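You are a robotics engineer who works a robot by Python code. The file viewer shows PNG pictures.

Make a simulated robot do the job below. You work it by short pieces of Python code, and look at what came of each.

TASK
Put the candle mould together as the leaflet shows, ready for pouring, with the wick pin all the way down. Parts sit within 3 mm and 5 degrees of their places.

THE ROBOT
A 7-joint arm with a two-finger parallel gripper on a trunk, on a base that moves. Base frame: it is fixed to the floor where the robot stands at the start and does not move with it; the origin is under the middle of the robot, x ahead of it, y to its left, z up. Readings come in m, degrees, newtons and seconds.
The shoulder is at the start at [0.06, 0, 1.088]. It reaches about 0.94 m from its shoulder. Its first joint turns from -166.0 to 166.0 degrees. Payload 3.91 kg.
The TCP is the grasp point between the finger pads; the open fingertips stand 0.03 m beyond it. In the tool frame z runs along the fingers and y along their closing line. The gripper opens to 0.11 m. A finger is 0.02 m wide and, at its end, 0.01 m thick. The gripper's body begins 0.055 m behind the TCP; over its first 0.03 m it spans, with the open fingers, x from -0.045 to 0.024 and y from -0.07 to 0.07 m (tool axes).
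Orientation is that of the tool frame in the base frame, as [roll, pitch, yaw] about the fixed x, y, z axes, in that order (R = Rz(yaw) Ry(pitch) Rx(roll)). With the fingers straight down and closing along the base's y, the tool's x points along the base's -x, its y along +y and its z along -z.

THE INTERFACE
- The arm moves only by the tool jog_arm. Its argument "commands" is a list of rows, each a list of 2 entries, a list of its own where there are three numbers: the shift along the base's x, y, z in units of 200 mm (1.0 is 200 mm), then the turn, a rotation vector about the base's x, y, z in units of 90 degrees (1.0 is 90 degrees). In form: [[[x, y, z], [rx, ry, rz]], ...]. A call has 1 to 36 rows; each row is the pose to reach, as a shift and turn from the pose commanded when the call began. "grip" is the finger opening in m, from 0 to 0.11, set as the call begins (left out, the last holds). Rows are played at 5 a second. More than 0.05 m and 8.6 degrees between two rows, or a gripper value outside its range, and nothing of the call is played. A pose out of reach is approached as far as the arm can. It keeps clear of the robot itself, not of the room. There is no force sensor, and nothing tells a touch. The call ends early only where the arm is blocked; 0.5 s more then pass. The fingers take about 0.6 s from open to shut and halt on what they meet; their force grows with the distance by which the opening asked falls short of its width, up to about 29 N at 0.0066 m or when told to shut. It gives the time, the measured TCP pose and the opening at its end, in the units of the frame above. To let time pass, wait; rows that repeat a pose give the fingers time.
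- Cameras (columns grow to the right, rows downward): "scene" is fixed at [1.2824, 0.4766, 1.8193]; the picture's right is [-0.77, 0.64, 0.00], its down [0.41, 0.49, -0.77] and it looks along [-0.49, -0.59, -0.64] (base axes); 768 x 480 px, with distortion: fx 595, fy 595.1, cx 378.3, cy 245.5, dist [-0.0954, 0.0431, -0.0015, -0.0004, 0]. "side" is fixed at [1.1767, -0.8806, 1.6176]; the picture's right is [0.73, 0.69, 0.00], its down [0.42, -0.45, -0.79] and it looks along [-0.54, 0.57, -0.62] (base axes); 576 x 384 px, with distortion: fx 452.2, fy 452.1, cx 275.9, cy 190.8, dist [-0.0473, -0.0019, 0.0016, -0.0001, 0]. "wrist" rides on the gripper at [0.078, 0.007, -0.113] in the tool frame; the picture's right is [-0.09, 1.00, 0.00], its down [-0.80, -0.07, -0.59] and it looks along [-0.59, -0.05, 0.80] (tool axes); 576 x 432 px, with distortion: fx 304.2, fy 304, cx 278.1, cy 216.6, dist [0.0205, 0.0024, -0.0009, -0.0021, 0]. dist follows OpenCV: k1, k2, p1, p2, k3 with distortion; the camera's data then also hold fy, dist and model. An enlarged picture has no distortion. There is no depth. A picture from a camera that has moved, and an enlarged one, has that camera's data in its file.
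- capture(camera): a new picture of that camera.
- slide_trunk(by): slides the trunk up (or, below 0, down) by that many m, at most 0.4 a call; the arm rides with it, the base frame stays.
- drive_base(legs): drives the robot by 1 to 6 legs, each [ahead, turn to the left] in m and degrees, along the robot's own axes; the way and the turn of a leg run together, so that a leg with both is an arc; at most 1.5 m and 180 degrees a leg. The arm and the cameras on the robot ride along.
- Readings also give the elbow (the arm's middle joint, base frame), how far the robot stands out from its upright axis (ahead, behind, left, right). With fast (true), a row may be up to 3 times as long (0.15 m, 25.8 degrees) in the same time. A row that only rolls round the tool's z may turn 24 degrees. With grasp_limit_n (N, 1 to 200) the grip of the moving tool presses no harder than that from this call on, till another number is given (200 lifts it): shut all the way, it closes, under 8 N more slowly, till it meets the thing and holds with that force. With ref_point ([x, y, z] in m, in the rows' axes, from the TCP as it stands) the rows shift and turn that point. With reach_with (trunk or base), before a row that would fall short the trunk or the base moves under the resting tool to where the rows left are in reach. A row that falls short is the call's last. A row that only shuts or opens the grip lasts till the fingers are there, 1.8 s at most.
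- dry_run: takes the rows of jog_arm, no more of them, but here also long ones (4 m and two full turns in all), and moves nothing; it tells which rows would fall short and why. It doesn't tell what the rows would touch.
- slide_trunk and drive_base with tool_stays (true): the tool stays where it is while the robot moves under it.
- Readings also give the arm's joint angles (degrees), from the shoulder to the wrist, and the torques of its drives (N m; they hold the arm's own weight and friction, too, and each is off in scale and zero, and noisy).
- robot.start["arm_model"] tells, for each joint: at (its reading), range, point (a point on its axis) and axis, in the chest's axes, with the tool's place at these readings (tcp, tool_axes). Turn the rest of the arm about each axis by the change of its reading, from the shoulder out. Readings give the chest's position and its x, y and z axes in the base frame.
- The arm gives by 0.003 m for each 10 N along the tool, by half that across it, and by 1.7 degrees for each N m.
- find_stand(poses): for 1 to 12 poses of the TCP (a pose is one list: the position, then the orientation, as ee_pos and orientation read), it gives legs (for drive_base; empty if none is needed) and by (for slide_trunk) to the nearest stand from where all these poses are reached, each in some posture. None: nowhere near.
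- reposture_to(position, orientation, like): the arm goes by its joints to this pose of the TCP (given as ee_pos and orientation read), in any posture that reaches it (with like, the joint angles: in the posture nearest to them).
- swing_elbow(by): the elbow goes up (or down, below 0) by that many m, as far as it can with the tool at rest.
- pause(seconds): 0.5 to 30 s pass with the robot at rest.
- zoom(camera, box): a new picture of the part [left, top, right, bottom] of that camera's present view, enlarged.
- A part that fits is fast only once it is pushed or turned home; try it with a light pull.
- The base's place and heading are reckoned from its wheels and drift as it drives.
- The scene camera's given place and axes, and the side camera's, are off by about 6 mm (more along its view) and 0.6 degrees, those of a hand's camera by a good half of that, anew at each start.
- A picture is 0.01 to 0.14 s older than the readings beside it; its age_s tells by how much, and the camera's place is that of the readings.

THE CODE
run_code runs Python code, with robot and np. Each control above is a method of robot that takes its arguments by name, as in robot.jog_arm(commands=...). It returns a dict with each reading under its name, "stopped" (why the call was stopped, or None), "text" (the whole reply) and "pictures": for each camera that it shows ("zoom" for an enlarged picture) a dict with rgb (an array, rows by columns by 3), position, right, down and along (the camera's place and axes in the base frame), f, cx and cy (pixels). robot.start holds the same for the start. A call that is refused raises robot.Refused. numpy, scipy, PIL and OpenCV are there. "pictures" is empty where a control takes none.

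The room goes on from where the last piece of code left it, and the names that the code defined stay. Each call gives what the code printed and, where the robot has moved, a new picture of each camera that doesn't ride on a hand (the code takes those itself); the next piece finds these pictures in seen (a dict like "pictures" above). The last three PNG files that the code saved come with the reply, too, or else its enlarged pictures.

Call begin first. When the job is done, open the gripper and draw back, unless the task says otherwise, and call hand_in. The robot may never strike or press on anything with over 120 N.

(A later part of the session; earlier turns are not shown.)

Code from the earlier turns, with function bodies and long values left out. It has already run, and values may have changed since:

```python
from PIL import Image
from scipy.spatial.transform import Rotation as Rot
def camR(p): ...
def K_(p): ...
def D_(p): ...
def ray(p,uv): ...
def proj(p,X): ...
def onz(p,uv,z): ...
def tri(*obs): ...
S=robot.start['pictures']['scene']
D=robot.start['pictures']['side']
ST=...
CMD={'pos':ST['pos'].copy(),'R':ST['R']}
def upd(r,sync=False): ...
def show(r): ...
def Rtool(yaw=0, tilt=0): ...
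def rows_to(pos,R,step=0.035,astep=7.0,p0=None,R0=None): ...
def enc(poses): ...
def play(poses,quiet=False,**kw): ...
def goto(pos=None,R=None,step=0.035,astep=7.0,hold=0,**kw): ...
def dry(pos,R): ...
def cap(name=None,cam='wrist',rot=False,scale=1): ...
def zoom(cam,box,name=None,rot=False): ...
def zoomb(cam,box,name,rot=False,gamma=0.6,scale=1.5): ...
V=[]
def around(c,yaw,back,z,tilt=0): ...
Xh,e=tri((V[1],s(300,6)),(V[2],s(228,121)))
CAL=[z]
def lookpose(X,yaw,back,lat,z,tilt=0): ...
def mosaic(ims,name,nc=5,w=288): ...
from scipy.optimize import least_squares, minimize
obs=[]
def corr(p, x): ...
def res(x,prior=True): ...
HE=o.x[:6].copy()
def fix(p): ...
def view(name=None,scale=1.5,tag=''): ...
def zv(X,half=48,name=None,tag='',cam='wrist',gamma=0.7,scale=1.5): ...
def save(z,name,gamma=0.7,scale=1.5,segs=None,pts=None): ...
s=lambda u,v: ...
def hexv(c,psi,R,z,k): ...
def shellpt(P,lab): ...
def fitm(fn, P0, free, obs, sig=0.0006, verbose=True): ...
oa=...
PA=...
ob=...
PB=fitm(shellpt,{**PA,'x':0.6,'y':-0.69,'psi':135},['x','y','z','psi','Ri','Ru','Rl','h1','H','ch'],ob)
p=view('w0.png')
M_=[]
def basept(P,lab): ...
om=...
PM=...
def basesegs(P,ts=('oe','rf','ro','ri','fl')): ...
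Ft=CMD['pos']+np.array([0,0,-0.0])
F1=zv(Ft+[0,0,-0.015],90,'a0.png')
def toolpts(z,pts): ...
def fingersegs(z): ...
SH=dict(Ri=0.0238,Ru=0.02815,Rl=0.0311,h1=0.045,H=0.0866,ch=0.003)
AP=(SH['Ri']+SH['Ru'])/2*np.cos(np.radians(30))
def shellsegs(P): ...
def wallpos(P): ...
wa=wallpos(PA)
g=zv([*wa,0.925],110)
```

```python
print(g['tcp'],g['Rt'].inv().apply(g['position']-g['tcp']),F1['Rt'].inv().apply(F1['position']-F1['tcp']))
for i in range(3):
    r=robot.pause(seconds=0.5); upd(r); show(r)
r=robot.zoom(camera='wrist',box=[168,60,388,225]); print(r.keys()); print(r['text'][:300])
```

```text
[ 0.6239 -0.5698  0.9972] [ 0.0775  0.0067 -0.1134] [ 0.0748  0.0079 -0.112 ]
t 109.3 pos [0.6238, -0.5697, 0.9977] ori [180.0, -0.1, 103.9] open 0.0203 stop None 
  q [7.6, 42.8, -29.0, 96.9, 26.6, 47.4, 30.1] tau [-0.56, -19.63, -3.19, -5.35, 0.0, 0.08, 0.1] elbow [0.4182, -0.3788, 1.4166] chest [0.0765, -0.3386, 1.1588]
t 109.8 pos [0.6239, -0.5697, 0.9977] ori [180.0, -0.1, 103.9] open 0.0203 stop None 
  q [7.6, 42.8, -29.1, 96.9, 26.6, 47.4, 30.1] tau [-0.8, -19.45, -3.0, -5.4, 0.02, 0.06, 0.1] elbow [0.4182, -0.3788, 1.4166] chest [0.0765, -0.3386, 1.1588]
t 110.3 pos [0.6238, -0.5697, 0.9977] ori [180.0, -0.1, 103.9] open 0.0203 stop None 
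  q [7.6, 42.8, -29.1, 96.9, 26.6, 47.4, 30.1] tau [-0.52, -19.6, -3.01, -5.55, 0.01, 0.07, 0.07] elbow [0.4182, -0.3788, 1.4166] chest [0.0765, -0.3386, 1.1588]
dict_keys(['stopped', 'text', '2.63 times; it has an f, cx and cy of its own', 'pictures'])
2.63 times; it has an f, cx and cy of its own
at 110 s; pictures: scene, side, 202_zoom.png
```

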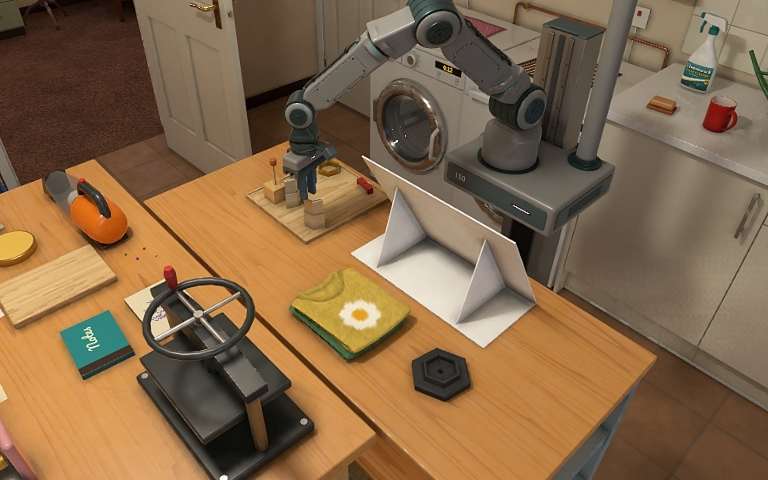

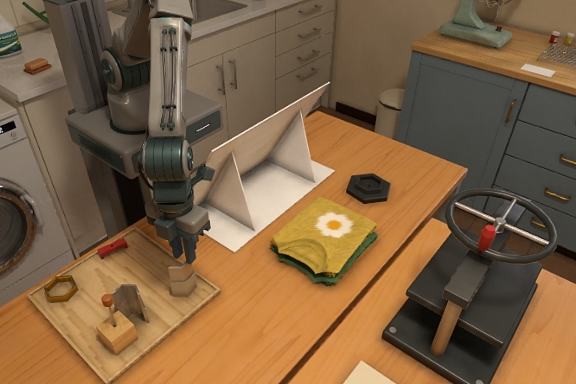

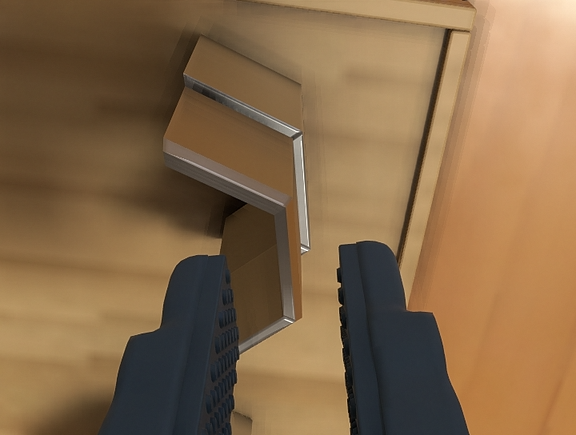

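```python
O=np.array([v['Rt'].inv().apply(v['position']-v['tcp']) for v in V]); print((O*1000).round(1).T); print(O.mean(0),O.std(0))
RR=np.array([np.degrees((Rot.from_matrix(v['Rt'].inv().apply(camR(v)))*Rot.from_matrix(V[0]['Rt'].inv().apply(camR(V[0]))).inv()).as_rotvec()) for v in V]); print(RR.round(2).T)
g2=view(); print(g2['Rt'].inv().apply(V[-1]['position']-g2['tcp']))
```

```text
[[  77.5   78.6   79.4   78.6   77.    78.8   80.4   79.2   78.    79.5   79.1   80.1   78.3   80.6   78.    77.5   78.6   76.3   78.3   78.1   77.5
    78.8   77.4   78.6   78.2   79.3   77.8   79.4   78.2   77.1   79.1   79.4   78.    78.5   78.    76.8   79.5]
 [   7.4    7.4    6.6    7.6    6.9    6.2    7.4    7.5    8.     6.4    6.2    7.7    6.8    7.     7.3    6.1    6.9    7.2    5.8    7.7    7.
     6.8    6.1    5.8    6.4    6.9    7.5    7.1    6.2    6.     7.9    8.5    6.5    6.8    7.4    7.7    6.5]
 [-112.5 -112.8 -112.5 -111.7 -112.2 -112.6 -112.4 -112.3 -112.1 -111.8 -112.6 -112.8 -112.9 -112.7 -112.8 -112.2 -112.1 -112.1 -112.7 -112.5 -113.
  -112.7 -113.2 -112.6 -111.4 -112.1 -111.6 -113.2 -113.2 -114.  -113.  -113.5 -111.9 -112.7 -111.5 -112.6 -113.9]]
[ 0.0785  0.007  -0.1125] [0.001  0.0007 0.0006]
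[[ 0.    0.14 -0.04  0.15  0.03  0.23  0.12  0.06  0.17  0.09  0.16  0.17  0.18  0.02  0.06 -0.1   0.21  0.08  0.04  0.01  0.09  0.15  0.01  0.11
   0.13  0.17 -0.07 -0.    0.26  0.06  0.21  0.05  0.07 -0.07  0.16  0.09  0.2 ]
 [ 0.    0.01 -0.08 -0.02 -0.02 -0.1   0.02 -0.    0.05 -0.14 -0.16  0.05 -0.14 -0.06 -0.04  0.04  0.12  0.03  0.07 -0.04 -0.09 -0.   -0.13 -0.02
   0.03  0.03  0.04  0.06  0.01  0.06  0.05 -0.    0.   -0.02  0.    0.17 -0.03]
 [ 0.    0.16  0.05  0.14  0.12  0.07  0.01  0.01  0.14  0.06 -0.    0.03  0.03  0.25 -0.04 -0.04  0.02  0.03 -0.06  0.01  0.03  0.05  0.14  0.07
   0.23  0.13 -0.07  0.08  0.02  0.02 -0.08  0.08 -0.04  0.03  0.16  0.07  0.09]]
[ 0.0793  0.0067 -0.114 ]
at 110 s; pictures: none, as the robot has not moved
```

```python
O0=O.mean(0); RC0=Rot.from_matrix(np.array([v['Rt'].inv().apply(camR(v)).T for v in V])).mean()  # camera->tool
def merge(p):
    q=dict(p)
    Rc=Rot.from_matrix(camR(p).T); Rt2=Rc*RC0.inv()
    Rt=Rot.concatenate([p['Rt'],Rt2]).mean()
    t=(np.array(p['tcp'])+np.array(p['position'])-Rt.apply(O0))/2
    q['tcp']=t;q['Rt']=Rt;q['position']=t+Rt.apply(O0);q['right'],q['down'],q['along']=(Rt*RC0).as_matrix().T
    return q
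CALm=[merge(c) for c in CAL]
def res(x,prior=True):
    out=[]
    for c,uv in zip(CALm,obs):
        q=corr(c,x); d=np.linalg.norm(q['position']-x[6:9]); out+=list((proj(q,x[6:9])[0]-uv)/c['f']*d/0.0005)
    if prior: out+=list(x[:3]/np.radians(0.4))+list(x[3:6]/0.003)
    return np.array(out)
o=least_squares(res,np.r_[np.zeros(6),Xh],x_scale=1e-3); HE2=o.x[:6].copy()
print('rot deg',np.degrees(o.x[:3]),'shift',o.x[3:6],'X',o.x[6:],'rms mm',res(o.x,False).std()*0.5); print(np.sqrt(np.diag(np.linalg.inv(o.jac.T@o.jac))))
def fix(p):
    q=corr(merge(p),HE2); q['fixed']=True; return q
g=zv([*wa,0.925],110); save(g,'a0.png',segs=shellsegs(PA)+fingersegs(g)); print(g['tcp'],g['Rt'].as_euler('xyz',degrees=True))
g=zv(toolpts(g,[0,0,0.02]),50); save(g,'a1.png',0.5,segs=fingersegs(g));
```

```text
rot deg [-0.2019  0.2515  0.0782] shift [ 0.0009  0.0027 -0.    ] X [ 0.3995 -0.6166  0.8859] rms mm 0.6252400587598715
[0.0019 0.002  0.0021 0.0005 0.0008 0.0013 0.0001 0.0001 0.0013]
[ 0.6235 -0.5693  0.9984] [-179.9548   -0.0863  103.9168]
at 110 s; pictures: a0.png, a1.png
```

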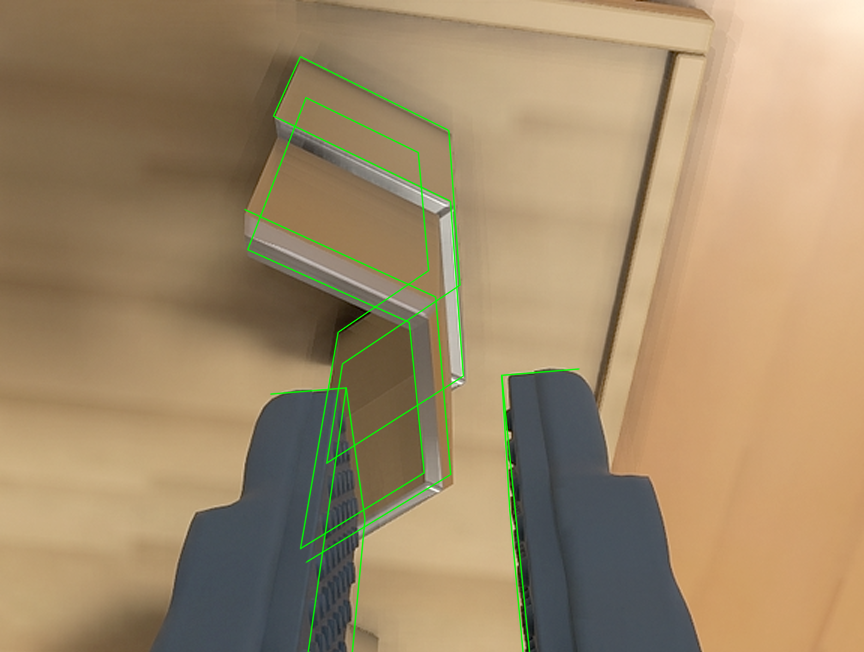

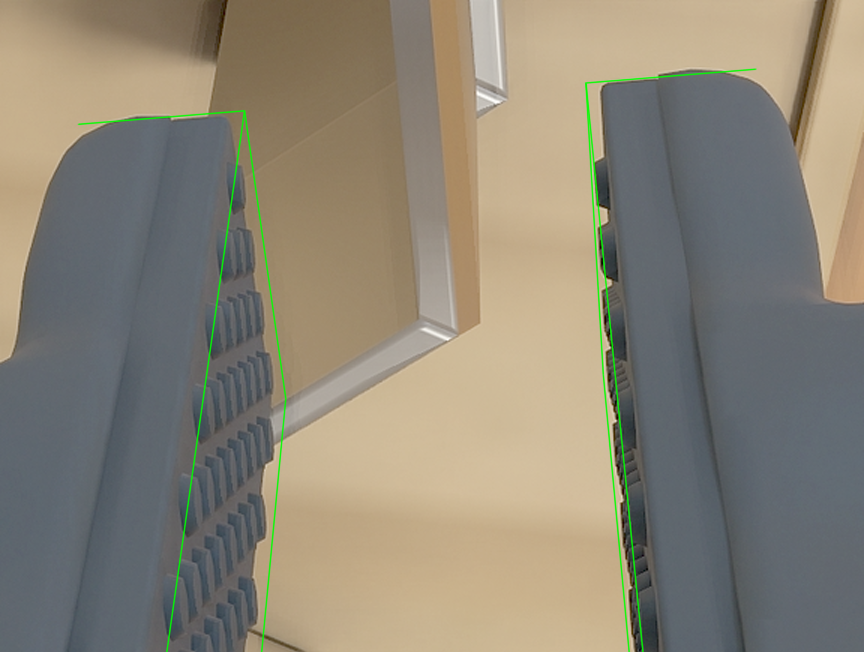

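```python
def unfix(q,x):
    p=dict(q); Rc=Rot.from_rotvec(x[:3]).as_matrix().T@camR(q); p['right'],p['down'],p['along']=Rc; p['position']=q['position']-Rc.T@x[3:6]; return p
oa=[(fix(unfix(v,HE)),d) for v,d in oa]; ob=[(fix(unfix(v,HE)),d) for v,d in ob]; om=[(fix(unfix(v,HE)),d) for v,d in om]
allp=['x','y','z','psi','Ri','Ru','Rl','h1','H','ch']
PA=fitm(shellpt,PA,allp,oa); PB=fitm(shellpt,PB,allp,ob)
PM=fitm(basept,PM,['x','y','z','psi','Ro','hoe','Rrf','hrf','Rro','Rri','hr','Rfl'],om)
g=zv([*wa,0.925],110); save(g,'a0.png');
```

```text
{'x': 0.6014, 'y': -0.5744, 'z': 0.869, 'psi': 13.3848, 'Ri': 0.0239, 'Ru': 0.0283, 'Rl': 0.0312, 'h1': 0.0454, 'H': 0.0868, 'ch': 0.0029}
rms px 0.68 max 1.8 shifts mm [[0.1, -0.3, -0.1], [0.4, 0.1, 0.4], [-0.6, 0.1, -0.2]]
{'x': 0.6023, 'y': -0.6957, 'z': 0.8705, 'psi': 131.2724, 'Ri': 0.0237, 'Ru': 0.0281, 'Rl': 0.031, 'h1': 0.0448, 'H': 0.0867, 'ch': 0.0032}
rms px 0.68 max 2.5 shifts mm [[0.1, -0.3, -0.3], [0.1, 0.4, 0.1], [-0.2, -0.1, 0.1]]
{'x': 0.7037, 'y': -0.0163, 'z': 0.8767, 'psi': 82.8835, 'Ro': 0.0636, 'hoe': -0.0035, 'Rrf': 0.0426, 'hrf': -0.0007, 'Rro': 0.0391, 'Rri': 0.0341, 'hr': 0.0104, 'Rfl': 0.0316}
rms px 0.75 max 2.6 shifts mm [[-0.2, -0.1, -0.6], [0.2, 0.0, -0.0], [0.0, 0.1, 0.7]]
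at 110 s; pictures: a0.png
```

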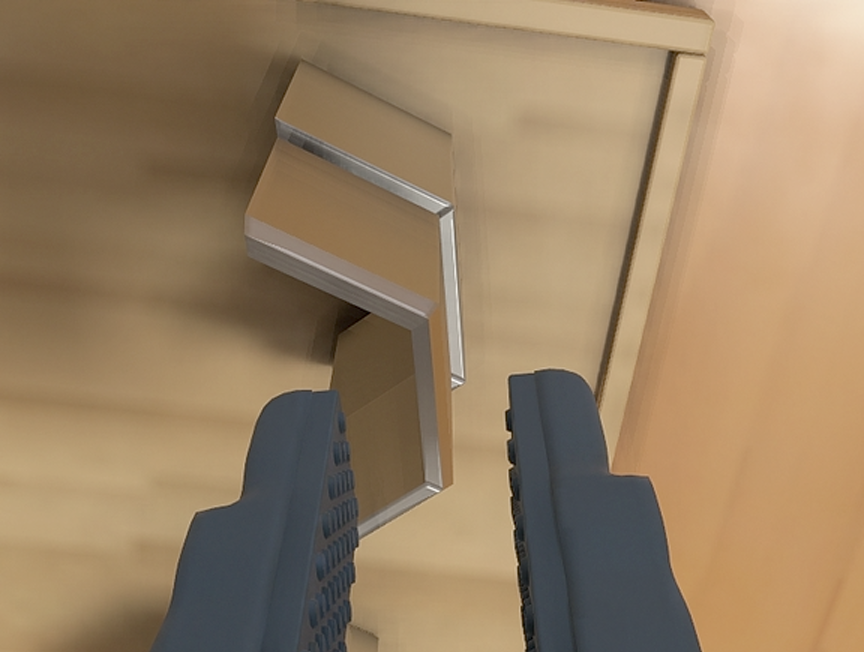

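```python
SH=dict(Ri=0.02385,Ru=0.0282,Rl=0.0311,h1=0.0451,H=0.0868,ch=0.003)
PA.update(SH);PB.update(SH)
Pg=fitm(shellpt,PA,['x','y','z','psi'],[(g,dict(ob3=(301,60),ob2=(451,133),os3=(275,119),os2=(453,205),os1=(465,382),oc3=(245,215),oc2=(439,302),oc1=(453,484),it3=(247,253),it2=(412,330),it1=(425,481)))],sig=1e-6)
d=np.r_[wallpos(Pg),Pg['z']+Pg['H']]-g['tcp']; print('rel',d,'tool',g['Rt'].inv().apply(d),'CMD',CMD['pos'], 'wall',wallpos(PA))
goto([*(CMD['pos'][:2]+d[:2]*0.5),0.975],Rtool(-76.8,0),step=0.01,hold=2)
g=zv([*wa,0.925],110); save(g,'a0.png',segs=shellsegs(PA)+fingersegs(g)); print(g['tcp'])
```

```text
{'x': 0.6018, 'y': -0.5741, 'z': 0.8697, 'psi': 13.3642, 'Ri': 0.0238, 'Ru': 0.0282, 'Rl': 0.0311, 'h1': 0.0451, 'H': 0.0868, 'ch': 0.003}
rms px 0.58 max 1.5 shifts mm [[0.0, -0.0, -0.0]]
rel [ 0.0001  0.0004 -0.0419] tool [0.0003 0.0003 0.0419] CMD [ 0.6232 -0.5693  1.    ] wall [ 0.6233 -0.5692]
t 111.4 pos [0.6245, -0.5698, 0.9729] ori [-180.0, 0.0, 103.4] open 0.0203 stop None 
  q [8.4, 45.1, -27.8, 97.2, 28.0, 44.8, 29.6] tau [-0.58, -20.29, -3.09, -4.82, -0.02, 0.03, 0.09] elbow [0.4231, -0.3847, 1.405] chest [0.0765, -0.3386, 1.1588]
[ 0.624 -0.57   0.973]
at 111 s; pictures: scene, side, a0.png
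```

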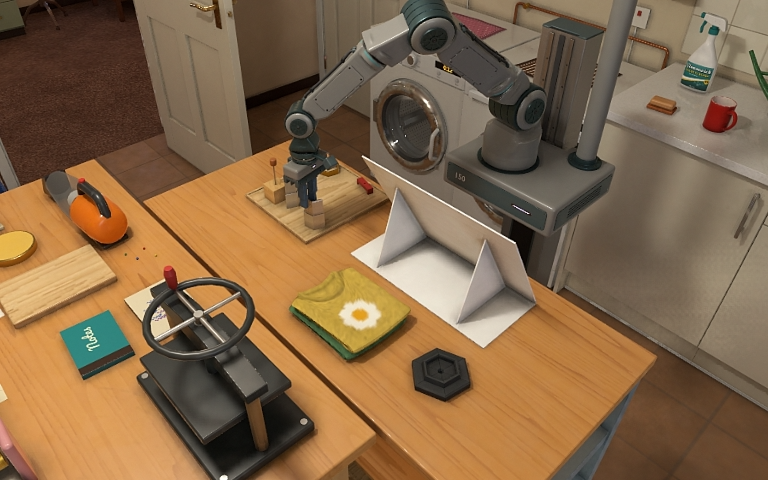

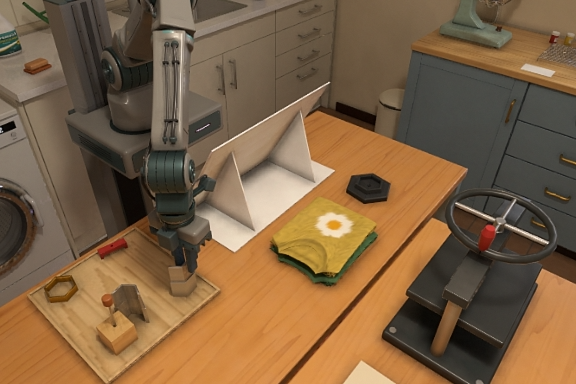

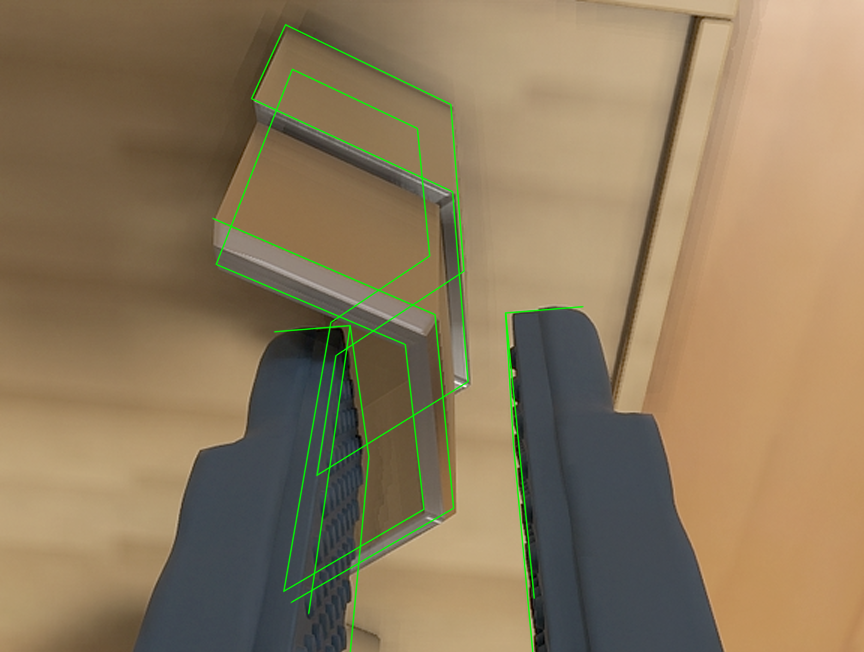

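```python
goto([CMD['pos'][0]-0.0003,CMD['pos'][1]+0.0003,0.9635],step=0.006,hold=1)
goto(grip=0.010,hold=2)
goto(grip=0.0,hold=4,grasp_limit_n=25)
g0=zv([*wa,0.925],110); save(g0,'a0.png',segs=shellsegs(PA)); print(g0['tcp'])
goto(CMD['pos']+[0,0,0.03],step=0.008,hold=2)
g=zv(toolpts(view(),[0,-0.01,0.04]),110,'a1.png')
```

```text
t 112.2 pos [0.6223, -0.5688, 0.9627] ori [-179.9, 0.0, 103.4] open 0.0203 stop None 
  q [8.8, 46.1, -27.2, 97.4, 28.5, 43.6, 29.2] tau [-0.27, -19.67, -2.72, -5.13, 0.12, -0.02, 0.02] elbow [0.4304, -0.386, 1.3981] chest [0.0765, -0.3386, 1.1588]
t 113.2 pos [0.6225, -0.5689, 0.9625] ori [-179.9, 0.0, 103.4] open 0.0104 stop None 
  q [8.8, 46.1, -27.2, 97.4, 28.5, 43.6, 29.2] tau [-0.55, -20.34, -3.06, -4.91, 0.01, 0.06, 0.07] elbow [0.4289, -0.3836, 1.398] chest [0.0765, -0.3386, 1.1588]
t 114.6 pos [0.6226, -0.5689, 0.9625] ori [-179.9, -0.1, 103.4] open 0.0032 stop None 
  q [8.8, 46.1, -27.2, 97.4, 28.5, 43.6, 29.2] tau [-0.43, -20.14, -3.03, -5.18, 0.02, 0.04, 0.09] elbow [0.4289, -0.3836, 1.398] chest [0.0765, -0.3386, 1.1588]
[ 0.6233 -0.5684  0.9622]
t 115.9 pos [0.6234, -0.5686, 0.9918] ori [-179.9, 0.0, 103.4] open 0.0032 stop None 
  q [7.8, 43.2, -28.7, 97.1, 26.8, 46.7, 30.5] tau [-0.82, -19.89, -2.76, -5.7, 0.05, 0.11, 0.05] elbow [0.4207, -0.3803, 1.4132] chest [0.0766, -0.3387, 1.1588]
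at 116 s; pictures: scene, side, a0.png, a1.png
```

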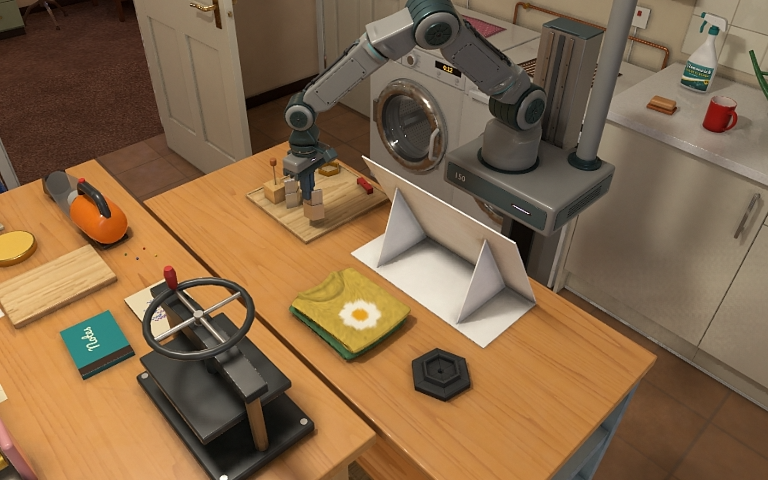

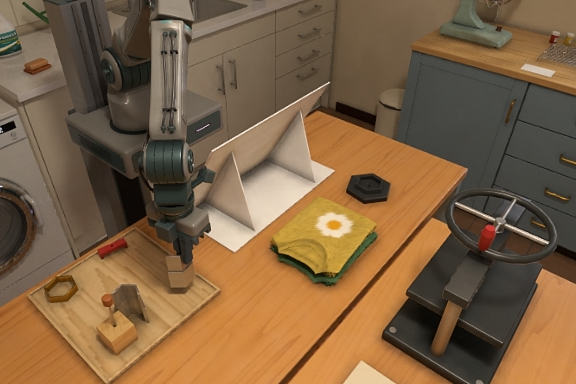

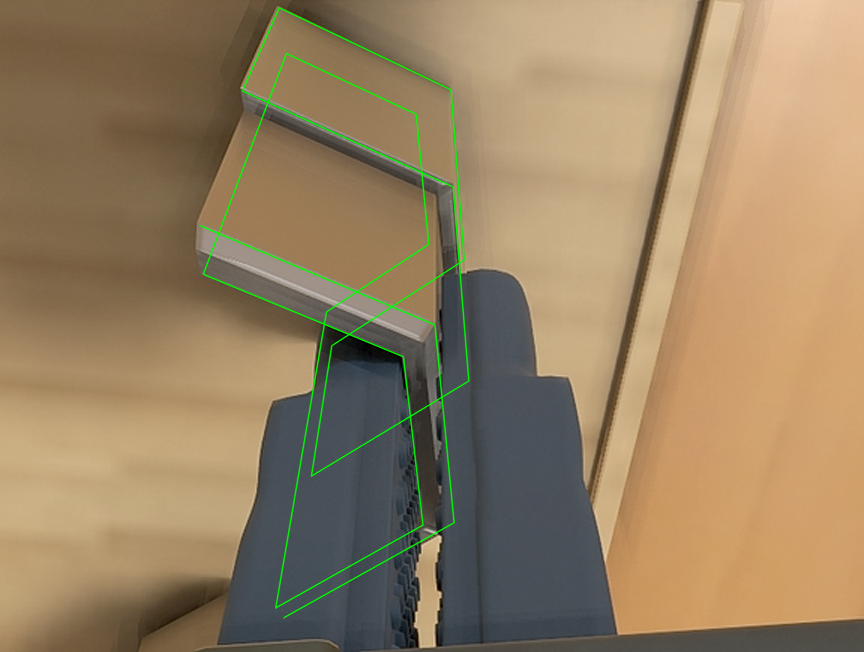

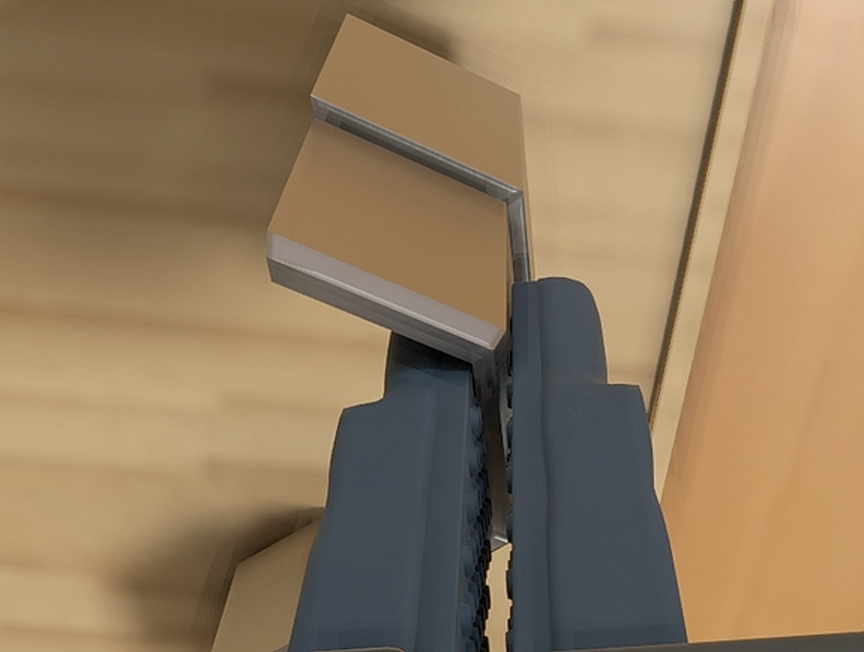

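```python
def intool(z,X): return z['Rt'].inv().apply(np.array(X,float)-z['tcp'])
HA=fitm(shellpt,PA,['x','y','z','psi'],[(g,dict(ob3=(348,13),ob2=(520,95),os3=(311,95),os2=(523,190),oc3=(267,230),oc2=(505,329),it3=(272,281),it2=(474,364)))],sig=1e-6)
cA=intool(g,[HA['x'],HA['y'],HA['z']]); print('shell origin in tool',cA,'yaw rel',HA['psi']-(g['Rt'].as_euler('xyz',degrees=True)[2]-180+90)); print(intool(g0,[PA['x'],PA['y'],PA['z']]))
heldsegs=[intool(g,sg) for sg in shellsegs(HA)]
goto([0.625,-0.569,1.25],step=0.03,quiet=True)
goto([0.66,-0.06,1.24],Rtool(PM['psi']-90,0),step=0.03,quiet=True)
Rp=Rtool(PM['psi']-90,0); Tp=np.array([PM['x'],PM['y'],PM['z']])-Rp.apply(cA); print('place tcp',Tp)
goto(Tp+[0,0,0.12],step=0.03,quiet=True)
goto(Tp+[0,0,0.03],step=0.02,hold=3)
g=zv([PM['x'],PM['y'],PM['z']+0.01],110); print(g['tcp']); save(g,'a0.png',0.5,segs=basesegs(PM,('oe','ro','ri'))+[toolpts(g,sg) for sg in heldsegs]); save(g,'a1.png',0.5);
```

```text
{'x': 0.6015, 'y': -0.5744, 'z': 0.8996, 'psi': 13.6922, 'Ri': 0.0238, 'Ru': 0.0282, 'Rl': 0.0311, 'h1': 0.0451, 'H': 0.0868, 'ch': 0.003}
rms px 0.52 max 1.2 shifts mm [[-0.0, 0.0, -0.0]]
shell origin in tool [-0.0004 -0.0223  0.0927] yaw rel 0.27659449298007743
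[-0.0009 -0.0225  0.0933]
place tcp [0.7061 0.0059 0.9694]
t 125.6 pos [0.7063, 0.006, 0.9975] ori [-179.8, 0.0, 172.6] open 0.0001 stop None 
  q [-34.2, 57.2, -11.7, 61.7, 10.9, 62.3, 32.6] tau [-0.6, -25.01, -1.22, -6.56, -0.01, 0.07, 0.09] elbow [0.4141, -0.1398, 1.3331] chest [0.0781, -0.3394, 1.1596]
[0.7062 0.0062 0.9974]
at 126 s; pictures: scene, side, a0.png, a1.png
```

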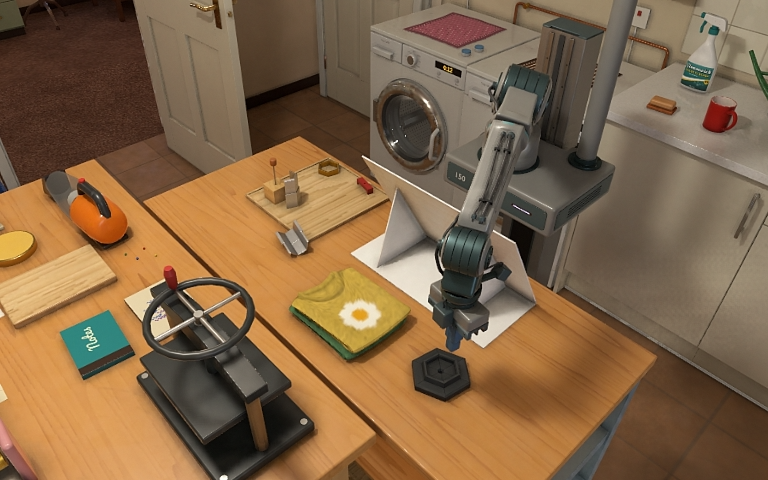

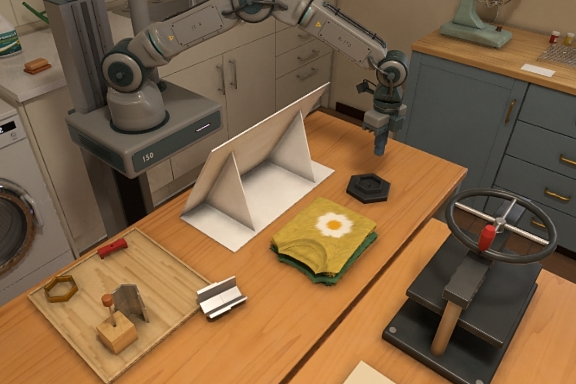

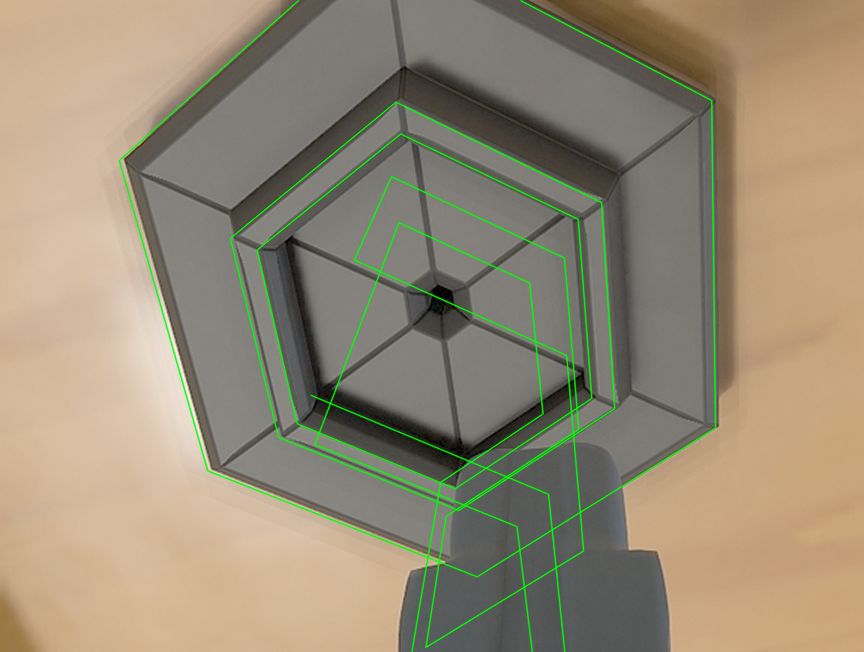

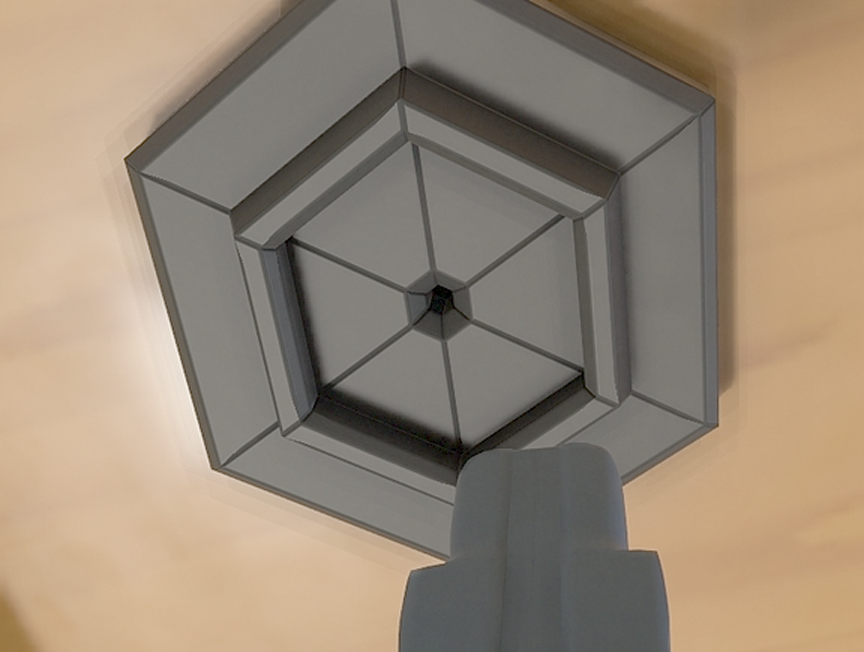

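```python
LOG=[]
_play=play
def play(poses,quiet=False,**kw):
    r=_play(poses,quiet,**kw); LOG.append((r['time_s'],r['ee_pos'],r['opening'],r['joint torques']))
    if quiet: print('  .',r['time_s'],r['ee_pos'],'open',r['opening'])
    return r
goto(CMD['pos']+[0,0,0.22],step=0.03,quiet=True)
Sn=cap(cam='scene');Dn=cap(cam='side')
dif=np.abs(Sn['rgb'].astype(int)-S['rgb'].astype(int)).max(2); dif2=np.abs(Dn['rgb'].astype(int)-D['rgb'].astype(int)).max(2)
M=Image.new('L',(768+576,480)); M.paste(Image.fromarray(np.clip(dif*3,0,255).astype(np.uint8)),(0,0)); M.paste(Image.fromarray(np.clip(dif2*3,0,255).astype(np.uint8)),(768,0)); M.save('m.png')
zoomb('scene',[240,190,350,270],'z0.png',gamma=0.8,scale=1); zoomb('side',[165,255,275,335],'z1.png',gamma=0.8,scale=1.3)
print(tri((S,(293,240)),(D,(221,299))))
```

```text
. 127.7 [0.7058, 0.0059, 1.2192] open 0.0001
(array([ 0.713, -0.54 ,  0.892]), [0.007849520573725547, 0.007849520573725349])
at 128 s; pictures: scene, side, m.png, z0.png, z1.png
```

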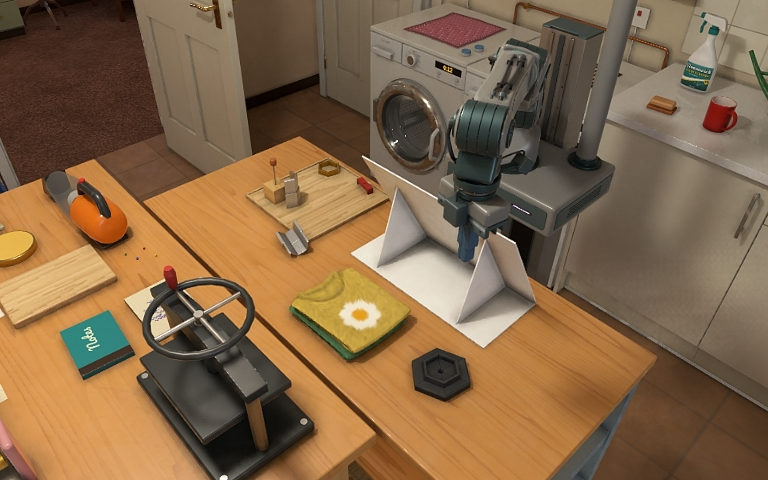

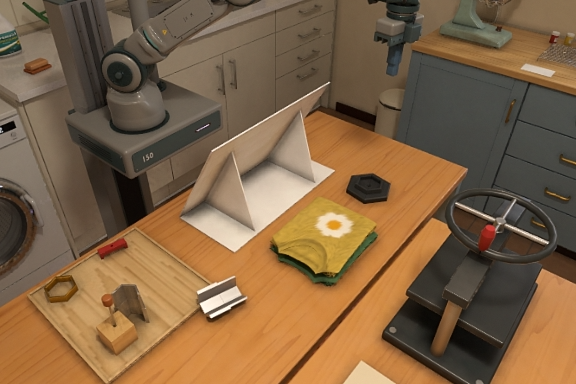

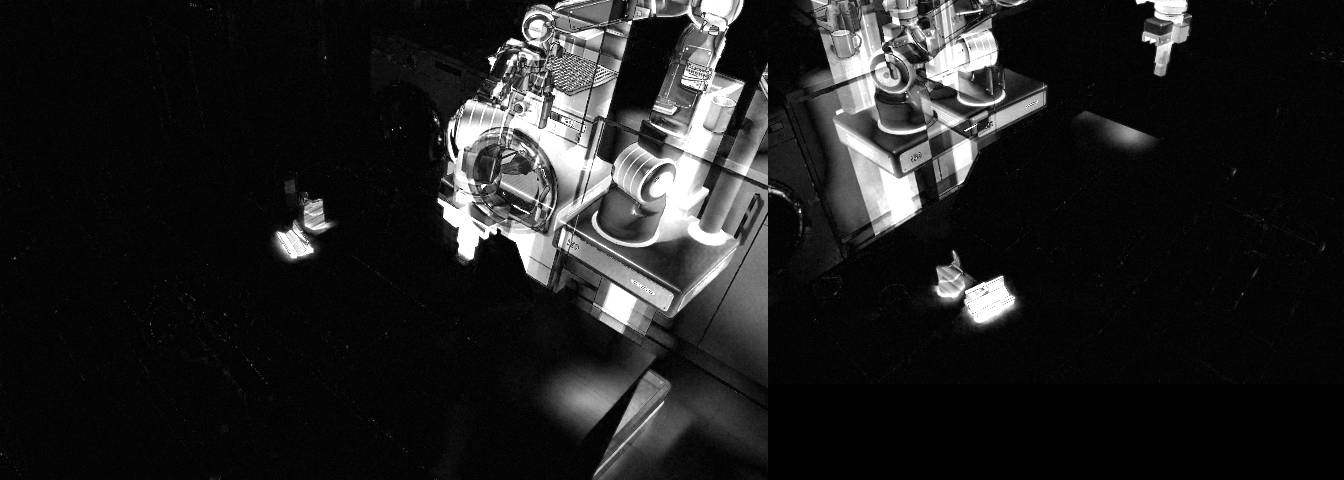

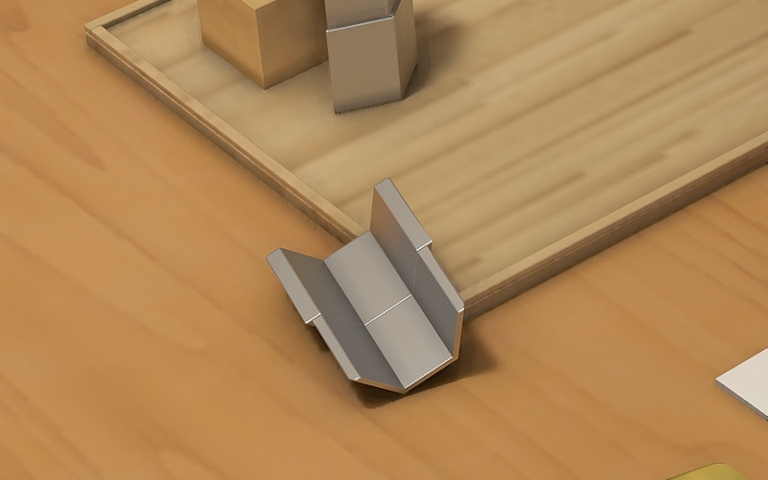

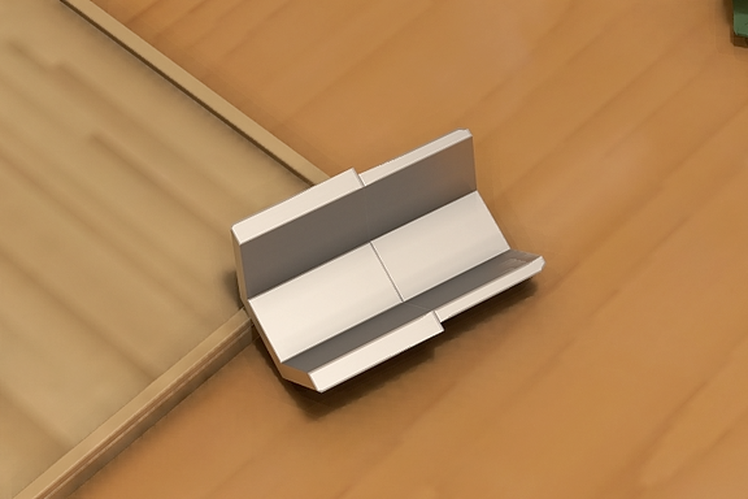

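```python
for kw in ({},{},{'grip':0.0},{},{'grip':0.0031},{},{},{'grip':0.0},{},{'grip':0.0,'grasp_limit_n':200},{}):
    r=robot.jog_arm(commands=[[[0,0,0],[0,0,0]]],**kw); upd(r); print(kw,r['time_s'],r['opening'])
print(r['text'])
FA=np.array([0.700,-0.545,0.878])
goto([0.66,-0.06,1.24],quiet=True,grip=0.11)
goto([0.66,-0.55,1.22],Rtool(-20,0),quiet=True)
L_=[]
goto(*lookpose(FA,-20,0.0,0,1.02),hold=2); L_.append(zv(FA,100,'a0.png'))
goto(*lookpose(FA,-110,0.0,0,1.02),hold=2); L_.append(zv(FA,100,'a1.png'))
```

```text
{} 128.0 0.0001
{} 128.3 0.0001
{'grip': 0.0} 128.6 0.0001
{} 128.9 0.0001
{'grip': 0.0031} 129.7 0.0039
{} 130.0 0.0039
{} 130.3 0.0039
{'grip': 0.0} 130.9 0.0002
{} 131.2 0.0002
{'grip': 0.0, 'grasp_limit_n': 200} 131.5 0.0002
{} 131.8 0.0002
time_s: 131.8
ee_pos: [0.7057, 0.0059, 1.2191]
orientation: [-179.8, 0.0, 173.1]
opening: 0.0002
joint angles: [-32.5, 50.6, -11.9, 37.6, 9.0, 92.5, 34.7]
joint torques: [-0.53, -24.18, -0.65, -7.31, 0.02, 0.07, 0.06]
elbow: [0.3978, -0.1603, 1.3725]
joints allow a turn about the tool's z of: [140.0, -220.0]
trunk travel left (down, up): [-0.604, 0.006]
robot x, y, heading: [0.0782, -0.3392, 2.4]
stands out: [0.696, 0.256, 0.377, 0.258]
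chest position: [0.078, -0.3394, 1.1596]
chest axes: [[0.999, 0.0443, 0.0], [-0.0443, 0.999, -0.0001], [0.0, 0.0001, 1.0]]
  . 132.9 [0.6598, -0.061, 1.2386] open 0.1098
  . 136.4 [0.6599, -0.5489, 1.2181] open 0.1098
t 138.3 pos [0.7007, -0.5447, 1.019] ori [180.0, 0.0, 160.3] open 0.1098 stop None 
  q [9.8, 46.9, -21.0, 81.0, 18.6, 55.5, -13.0] tau [-0.54, -22.4, -2.07, -6.02, -0.05, -0.01, 0.03] elbow [0.4342, -0.3899, 1.3923] chest [0.0764, -0.338, 1.1593]
t 141.4 pos [0.7009, -0.5443, 1.0194] ori [180.0, -0.1, 69.9] open 0.1098 stop None 
  q [-1.5, 52.0, -41.0, 81.2, 36.5, 60.4, 65.9] tau [-0.6, -21.55, -4.37, -5.38, -0.05, -0.01, 0.03] elbow [0.4562, -0.3363, 1.3687] chest [0.0763, -0.3379, 1.1596]
at 141 s; pictures: scene, side, a0.png, a1.png
```

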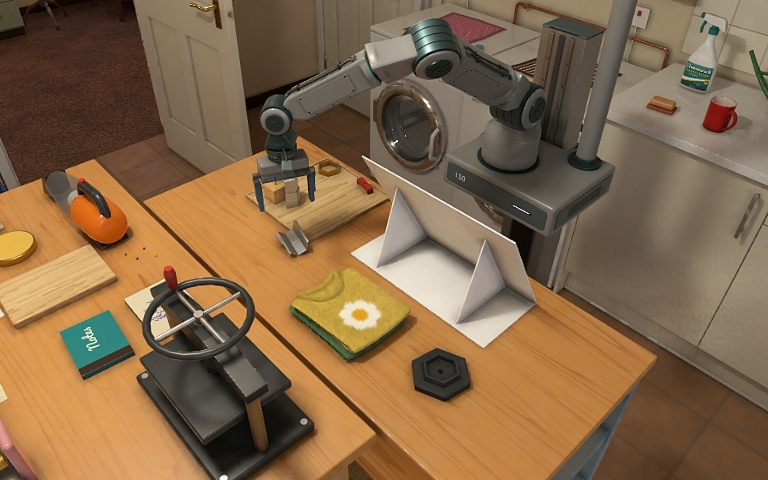

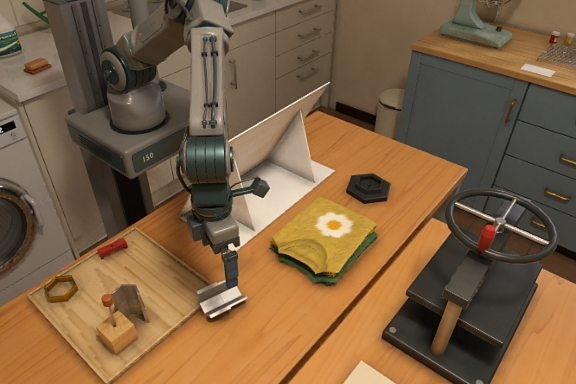

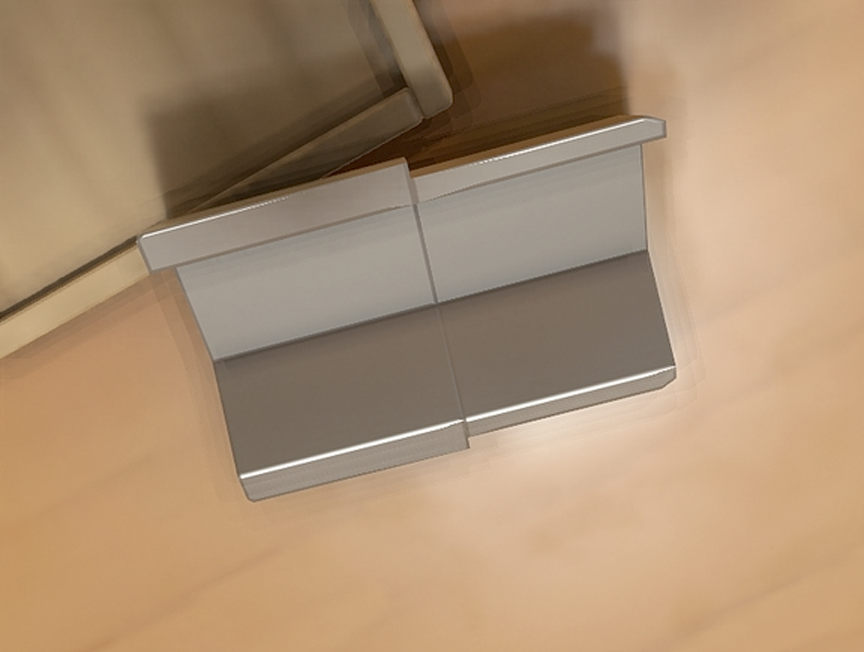

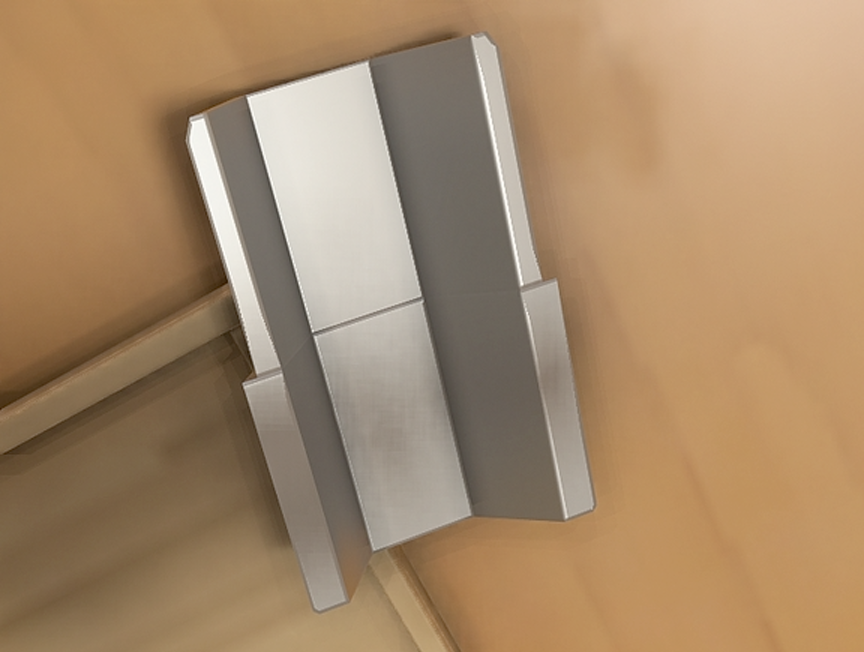

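```python
def shell_local(lab): return shellpt({**SH,'x':0,'y':0,'z':0,'psi':0},lab)
def R6(P): return Rot.from_rotvec(np.radians([P['rx'],P['ry'],P['psi']]))*P['R0']
def shell6(P,lab): return np.array([P['x'],P['y'],P['z']])+R6(P).apply(shell_local(lab))
def fit6(fn,P0,obs,sig=0.0005,free=('x','y','z','rx','ry','psi')):
    P=fitm(fn,P0,list(free),obs,sig,verbose=False)
    P['R0']=R6(P);P['rx']=P['ry']=P['psi']=0.
    for v,d in obs:
        e=np.array([proj(v,fn(P,l))[0]-np.array(s(*uv)) for l,uv in d.items()]); print('  mean',e.mean(0).round(1),'rms',(e-e.mean(0)).std().round(2),'max',np.abs(e-e.mean(0)).max().round(1))
    print('pos',np.array([P['x'],P['y'],P['z']]),'axes(cols)\n',P['R0'].as_matrix()); return P
R0=Rot.from_matrix(np.array([[0,0,-1],[-1,0,0],[0,1,0]],float).T)
ol=[(L_[0],dict(ib3=(151,271),ob3=(137,237),os3=(405,157),oc3=(651,116),it3=(666,136),it1=(647,251),ib1=(217,360),ib0=(240,478),ob0=(249,502),os0=(469,448),it0=(676,367),oc0=(664,387))),
(L_[1],dict(it3=(205,113),it2=(246,96),it1=(369,61),it0=(471,35),oc0=(497,45),oc3=(185,138),os0=(557,278),os3=(243,381),ob0=(596,512),ib0=(564,520),ib1=(472,516),ib2=(373,551),ib3=(348,601),ob3=(314,613)))]
PL=fit6(shell6,dict(x=0.69,y=-0.585,z=0.888,rx=0.,ry=0.,psi=0.,R0=R0),ol)
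for l in ('ob0','ob1','ob2','ob3','os0','os1','os2','os3','oc0','oc1','oc2','oc3'): print(l,shell6(PL,l))
print('tray corner',tri((L_[0],s(452,108)),(L_[1],s(226,287))))
```

```text
mean [3.2 0.1] rms 1.37 max 3.1
  mean [-0.1  3.2] rms 1.33 max 3.8
pos [ 0.6873 -0.5844  0.8973] axes(cols)
 [[-0.389  -0.8984  0.2037]
 [ 0.0041  0.2195  0.9756]
 [-0.9212  0.3804 -0.0817]]
ob0 [ 0.7152 -0.5912  0.8854]
ob1 [ 0.6908 -0.5877  0.8665]
ob2 [ 0.6628 -0.5809  0.8784]
ob3 [ 0.6593 -0.5776  0.9091]
os0 [ 0.7244 -0.5472  0.8818]
os1 [ 0.6999 -0.5437  0.8629]
os2 [ 0.672  -0.5369  0.8747]
os3 [ 0.6685 -0.5336  0.9054]
oc0 [ 0.7297 -0.5088  0.8797]
oc1 [ 0.7075 -0.5056  0.8626]
oc2 [ 0.6822 -0.4994  0.8733]
oc3 [ 0.679  -0.4964  0.9012]
tray corner (array([ 0.6677, -0.5248,  0.8759]), [0.0018925307024507591, 0.0018925307024505213])
at 141 s; pictures: none, as the robot has not moved
```

```python
zs1=zoom('scene',[400,335,490,410]); zs2=zoom('scene',[240,140,400,250]); zd1=zoom('side',[330,160,410,215]); zd2=zoom('side',[20,220,230,384])
XBR=np.array([0.3995,-0.6166,0.8859]); XBL,e=tri((ob[0][0],s(174,106)),(ob[1][0],s(175,459)),(ob[2][0],s(565,553))); print(XBL,e)
so=[(zs1,basept(PM,l),uv) for l,uv in dict(oe1=(386,401),oe2=(545,309),oe3=(511,149),oe4=(330,81),oe5=(173,163),oe0=(195,326)).items()]+[(zs2,XBR,(580,189)),(zs2,XBL,(193,193)),(zs2,shellpt(PB,'ob0'),(241,300)),(zs2,shellpt(PB,'os0'),(234,240))]
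do=[(zd1,basept(PM,l),uv) for l,uv in dict(oe0=(405,262),oe1=(432,164),oe2=(307,93),oe3=(157,110),oe4=(122,203),oe5=(249,279)).items()]+[(zd2,XBR,(263,59)),(zd2,XBL,(268,243))]
EX={}
for nm,ob_ in (('scene',so),('side',do)):
    f=lambda x:np.r_[np.concatenate([(proj(corr(z,x),X)[0]-uv)/z['f']*1.3/0.0005 for z,X,uv in ob_]),x[:3]/np.radians(1.2),x[3:]/0.02]
    o=least_squares(f,np.zeros(6),x_scale=1e-3); EX[nm]=o.x; print(nm,np.degrees(o.x[:3]),o.x[3:],(o.fun[:-6]*0.5).round(1))
Sf=corr(S,EX['scene']);Df=corr(D,EX['side'])
LC0,e=tri((Sf,(363,156)),(Df,(211,150)));print(LC0,e); LC1,e=tri((Sf,(515,243)),(Df,(328,83)));print(LC1,e)
print('with wrist',tri((Sf,(363,156)),(Df,(211,150)),(p,s(200,121))))
def segdist(a,b,c,d):
    t=np.linspace(0,1,60)[:,None]; A=a+(b-a)*t; B=c+(d-c)*t; return np.linalg.norm(A[:,None]-B[None],axis=2).min()
LF0=np.array([0.445,-0.44,0.862]);LF1=np.array([0.425,-0.02,0.862])
def clear():
    el=np.array(ST['last']['elbow']); wr=ST['pos']-ST['R'].apply([0,0,0.205]); cam=ST['pos']+ST['R'].apply([0.078,0.007,-0.113])
    E=[(LC0,LC1),(LC0,LF0),(LC1,LF1)]
    print('  leaflet clearance: forearm %.3f hand %.3f cam %.3f'%(min(segdist(el,wr,*e) for e in E),min(segdist(wr,ST['pos'],*e) for e in E),min(segdist(cam,cam,*e) for e in E)))
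clear()
for v,uv in [(L_[0],(452,108)),(L_[0],(422,120)),(L_[0],(408,88))]: print(onz(v,s(*uv),0.876))
```

```text
[ 0.6158 -0.7372  0.9142] [0.00028908772235959157, 0.00048404341433855704, 0.0002493590014144876]
scene [ 0.0584 -1.4698 -0.4168] [-0.0201 -0.0057  0.002 ] [ 0.3  0.5  0.4 -0.2 -0.4 -0.2 -0.7 -0.2 -0.   0.2  0.1 -0.3  0.4  0.  -0.4 -0.2  0.1  0.   0.3  0.2]
side [ 0.224  -0.4908 -0.6472] [-0.0145  0.0007 -0.0154] [ 1.1 -0.3  0.2  0.4 -0.  -0.2 -0.2 -0.1 -0.2 -0.5 -0.9  0.8 -0.1  0.2  0.1 -0.2]
[ 0.5623 -0.4267  1.1265] [0.0008275238971813899, 0.000827523897181163]
[ 0.5403 -0.0116  1.1229] [0.0005527916849228665, 0.0005527916849227944]
with wrist (array([ 0.5631, -0.4269,  1.127 ]), [0.0010326746676895251, 0.00098454315346325, 0.0007421280091446453])
  leaflet clearance: forearm 0.164 hand 0.182 cam 0.178
[ 0.6683 -0.5266  0.876 ]
[ 0.6678 -0.5321  0.876 ]
[ 0.6622 -0.5322  0.876 ]
at 141 s; pictures: 259_zoom.png, 260_zoom.png, 261_zoom.png
```

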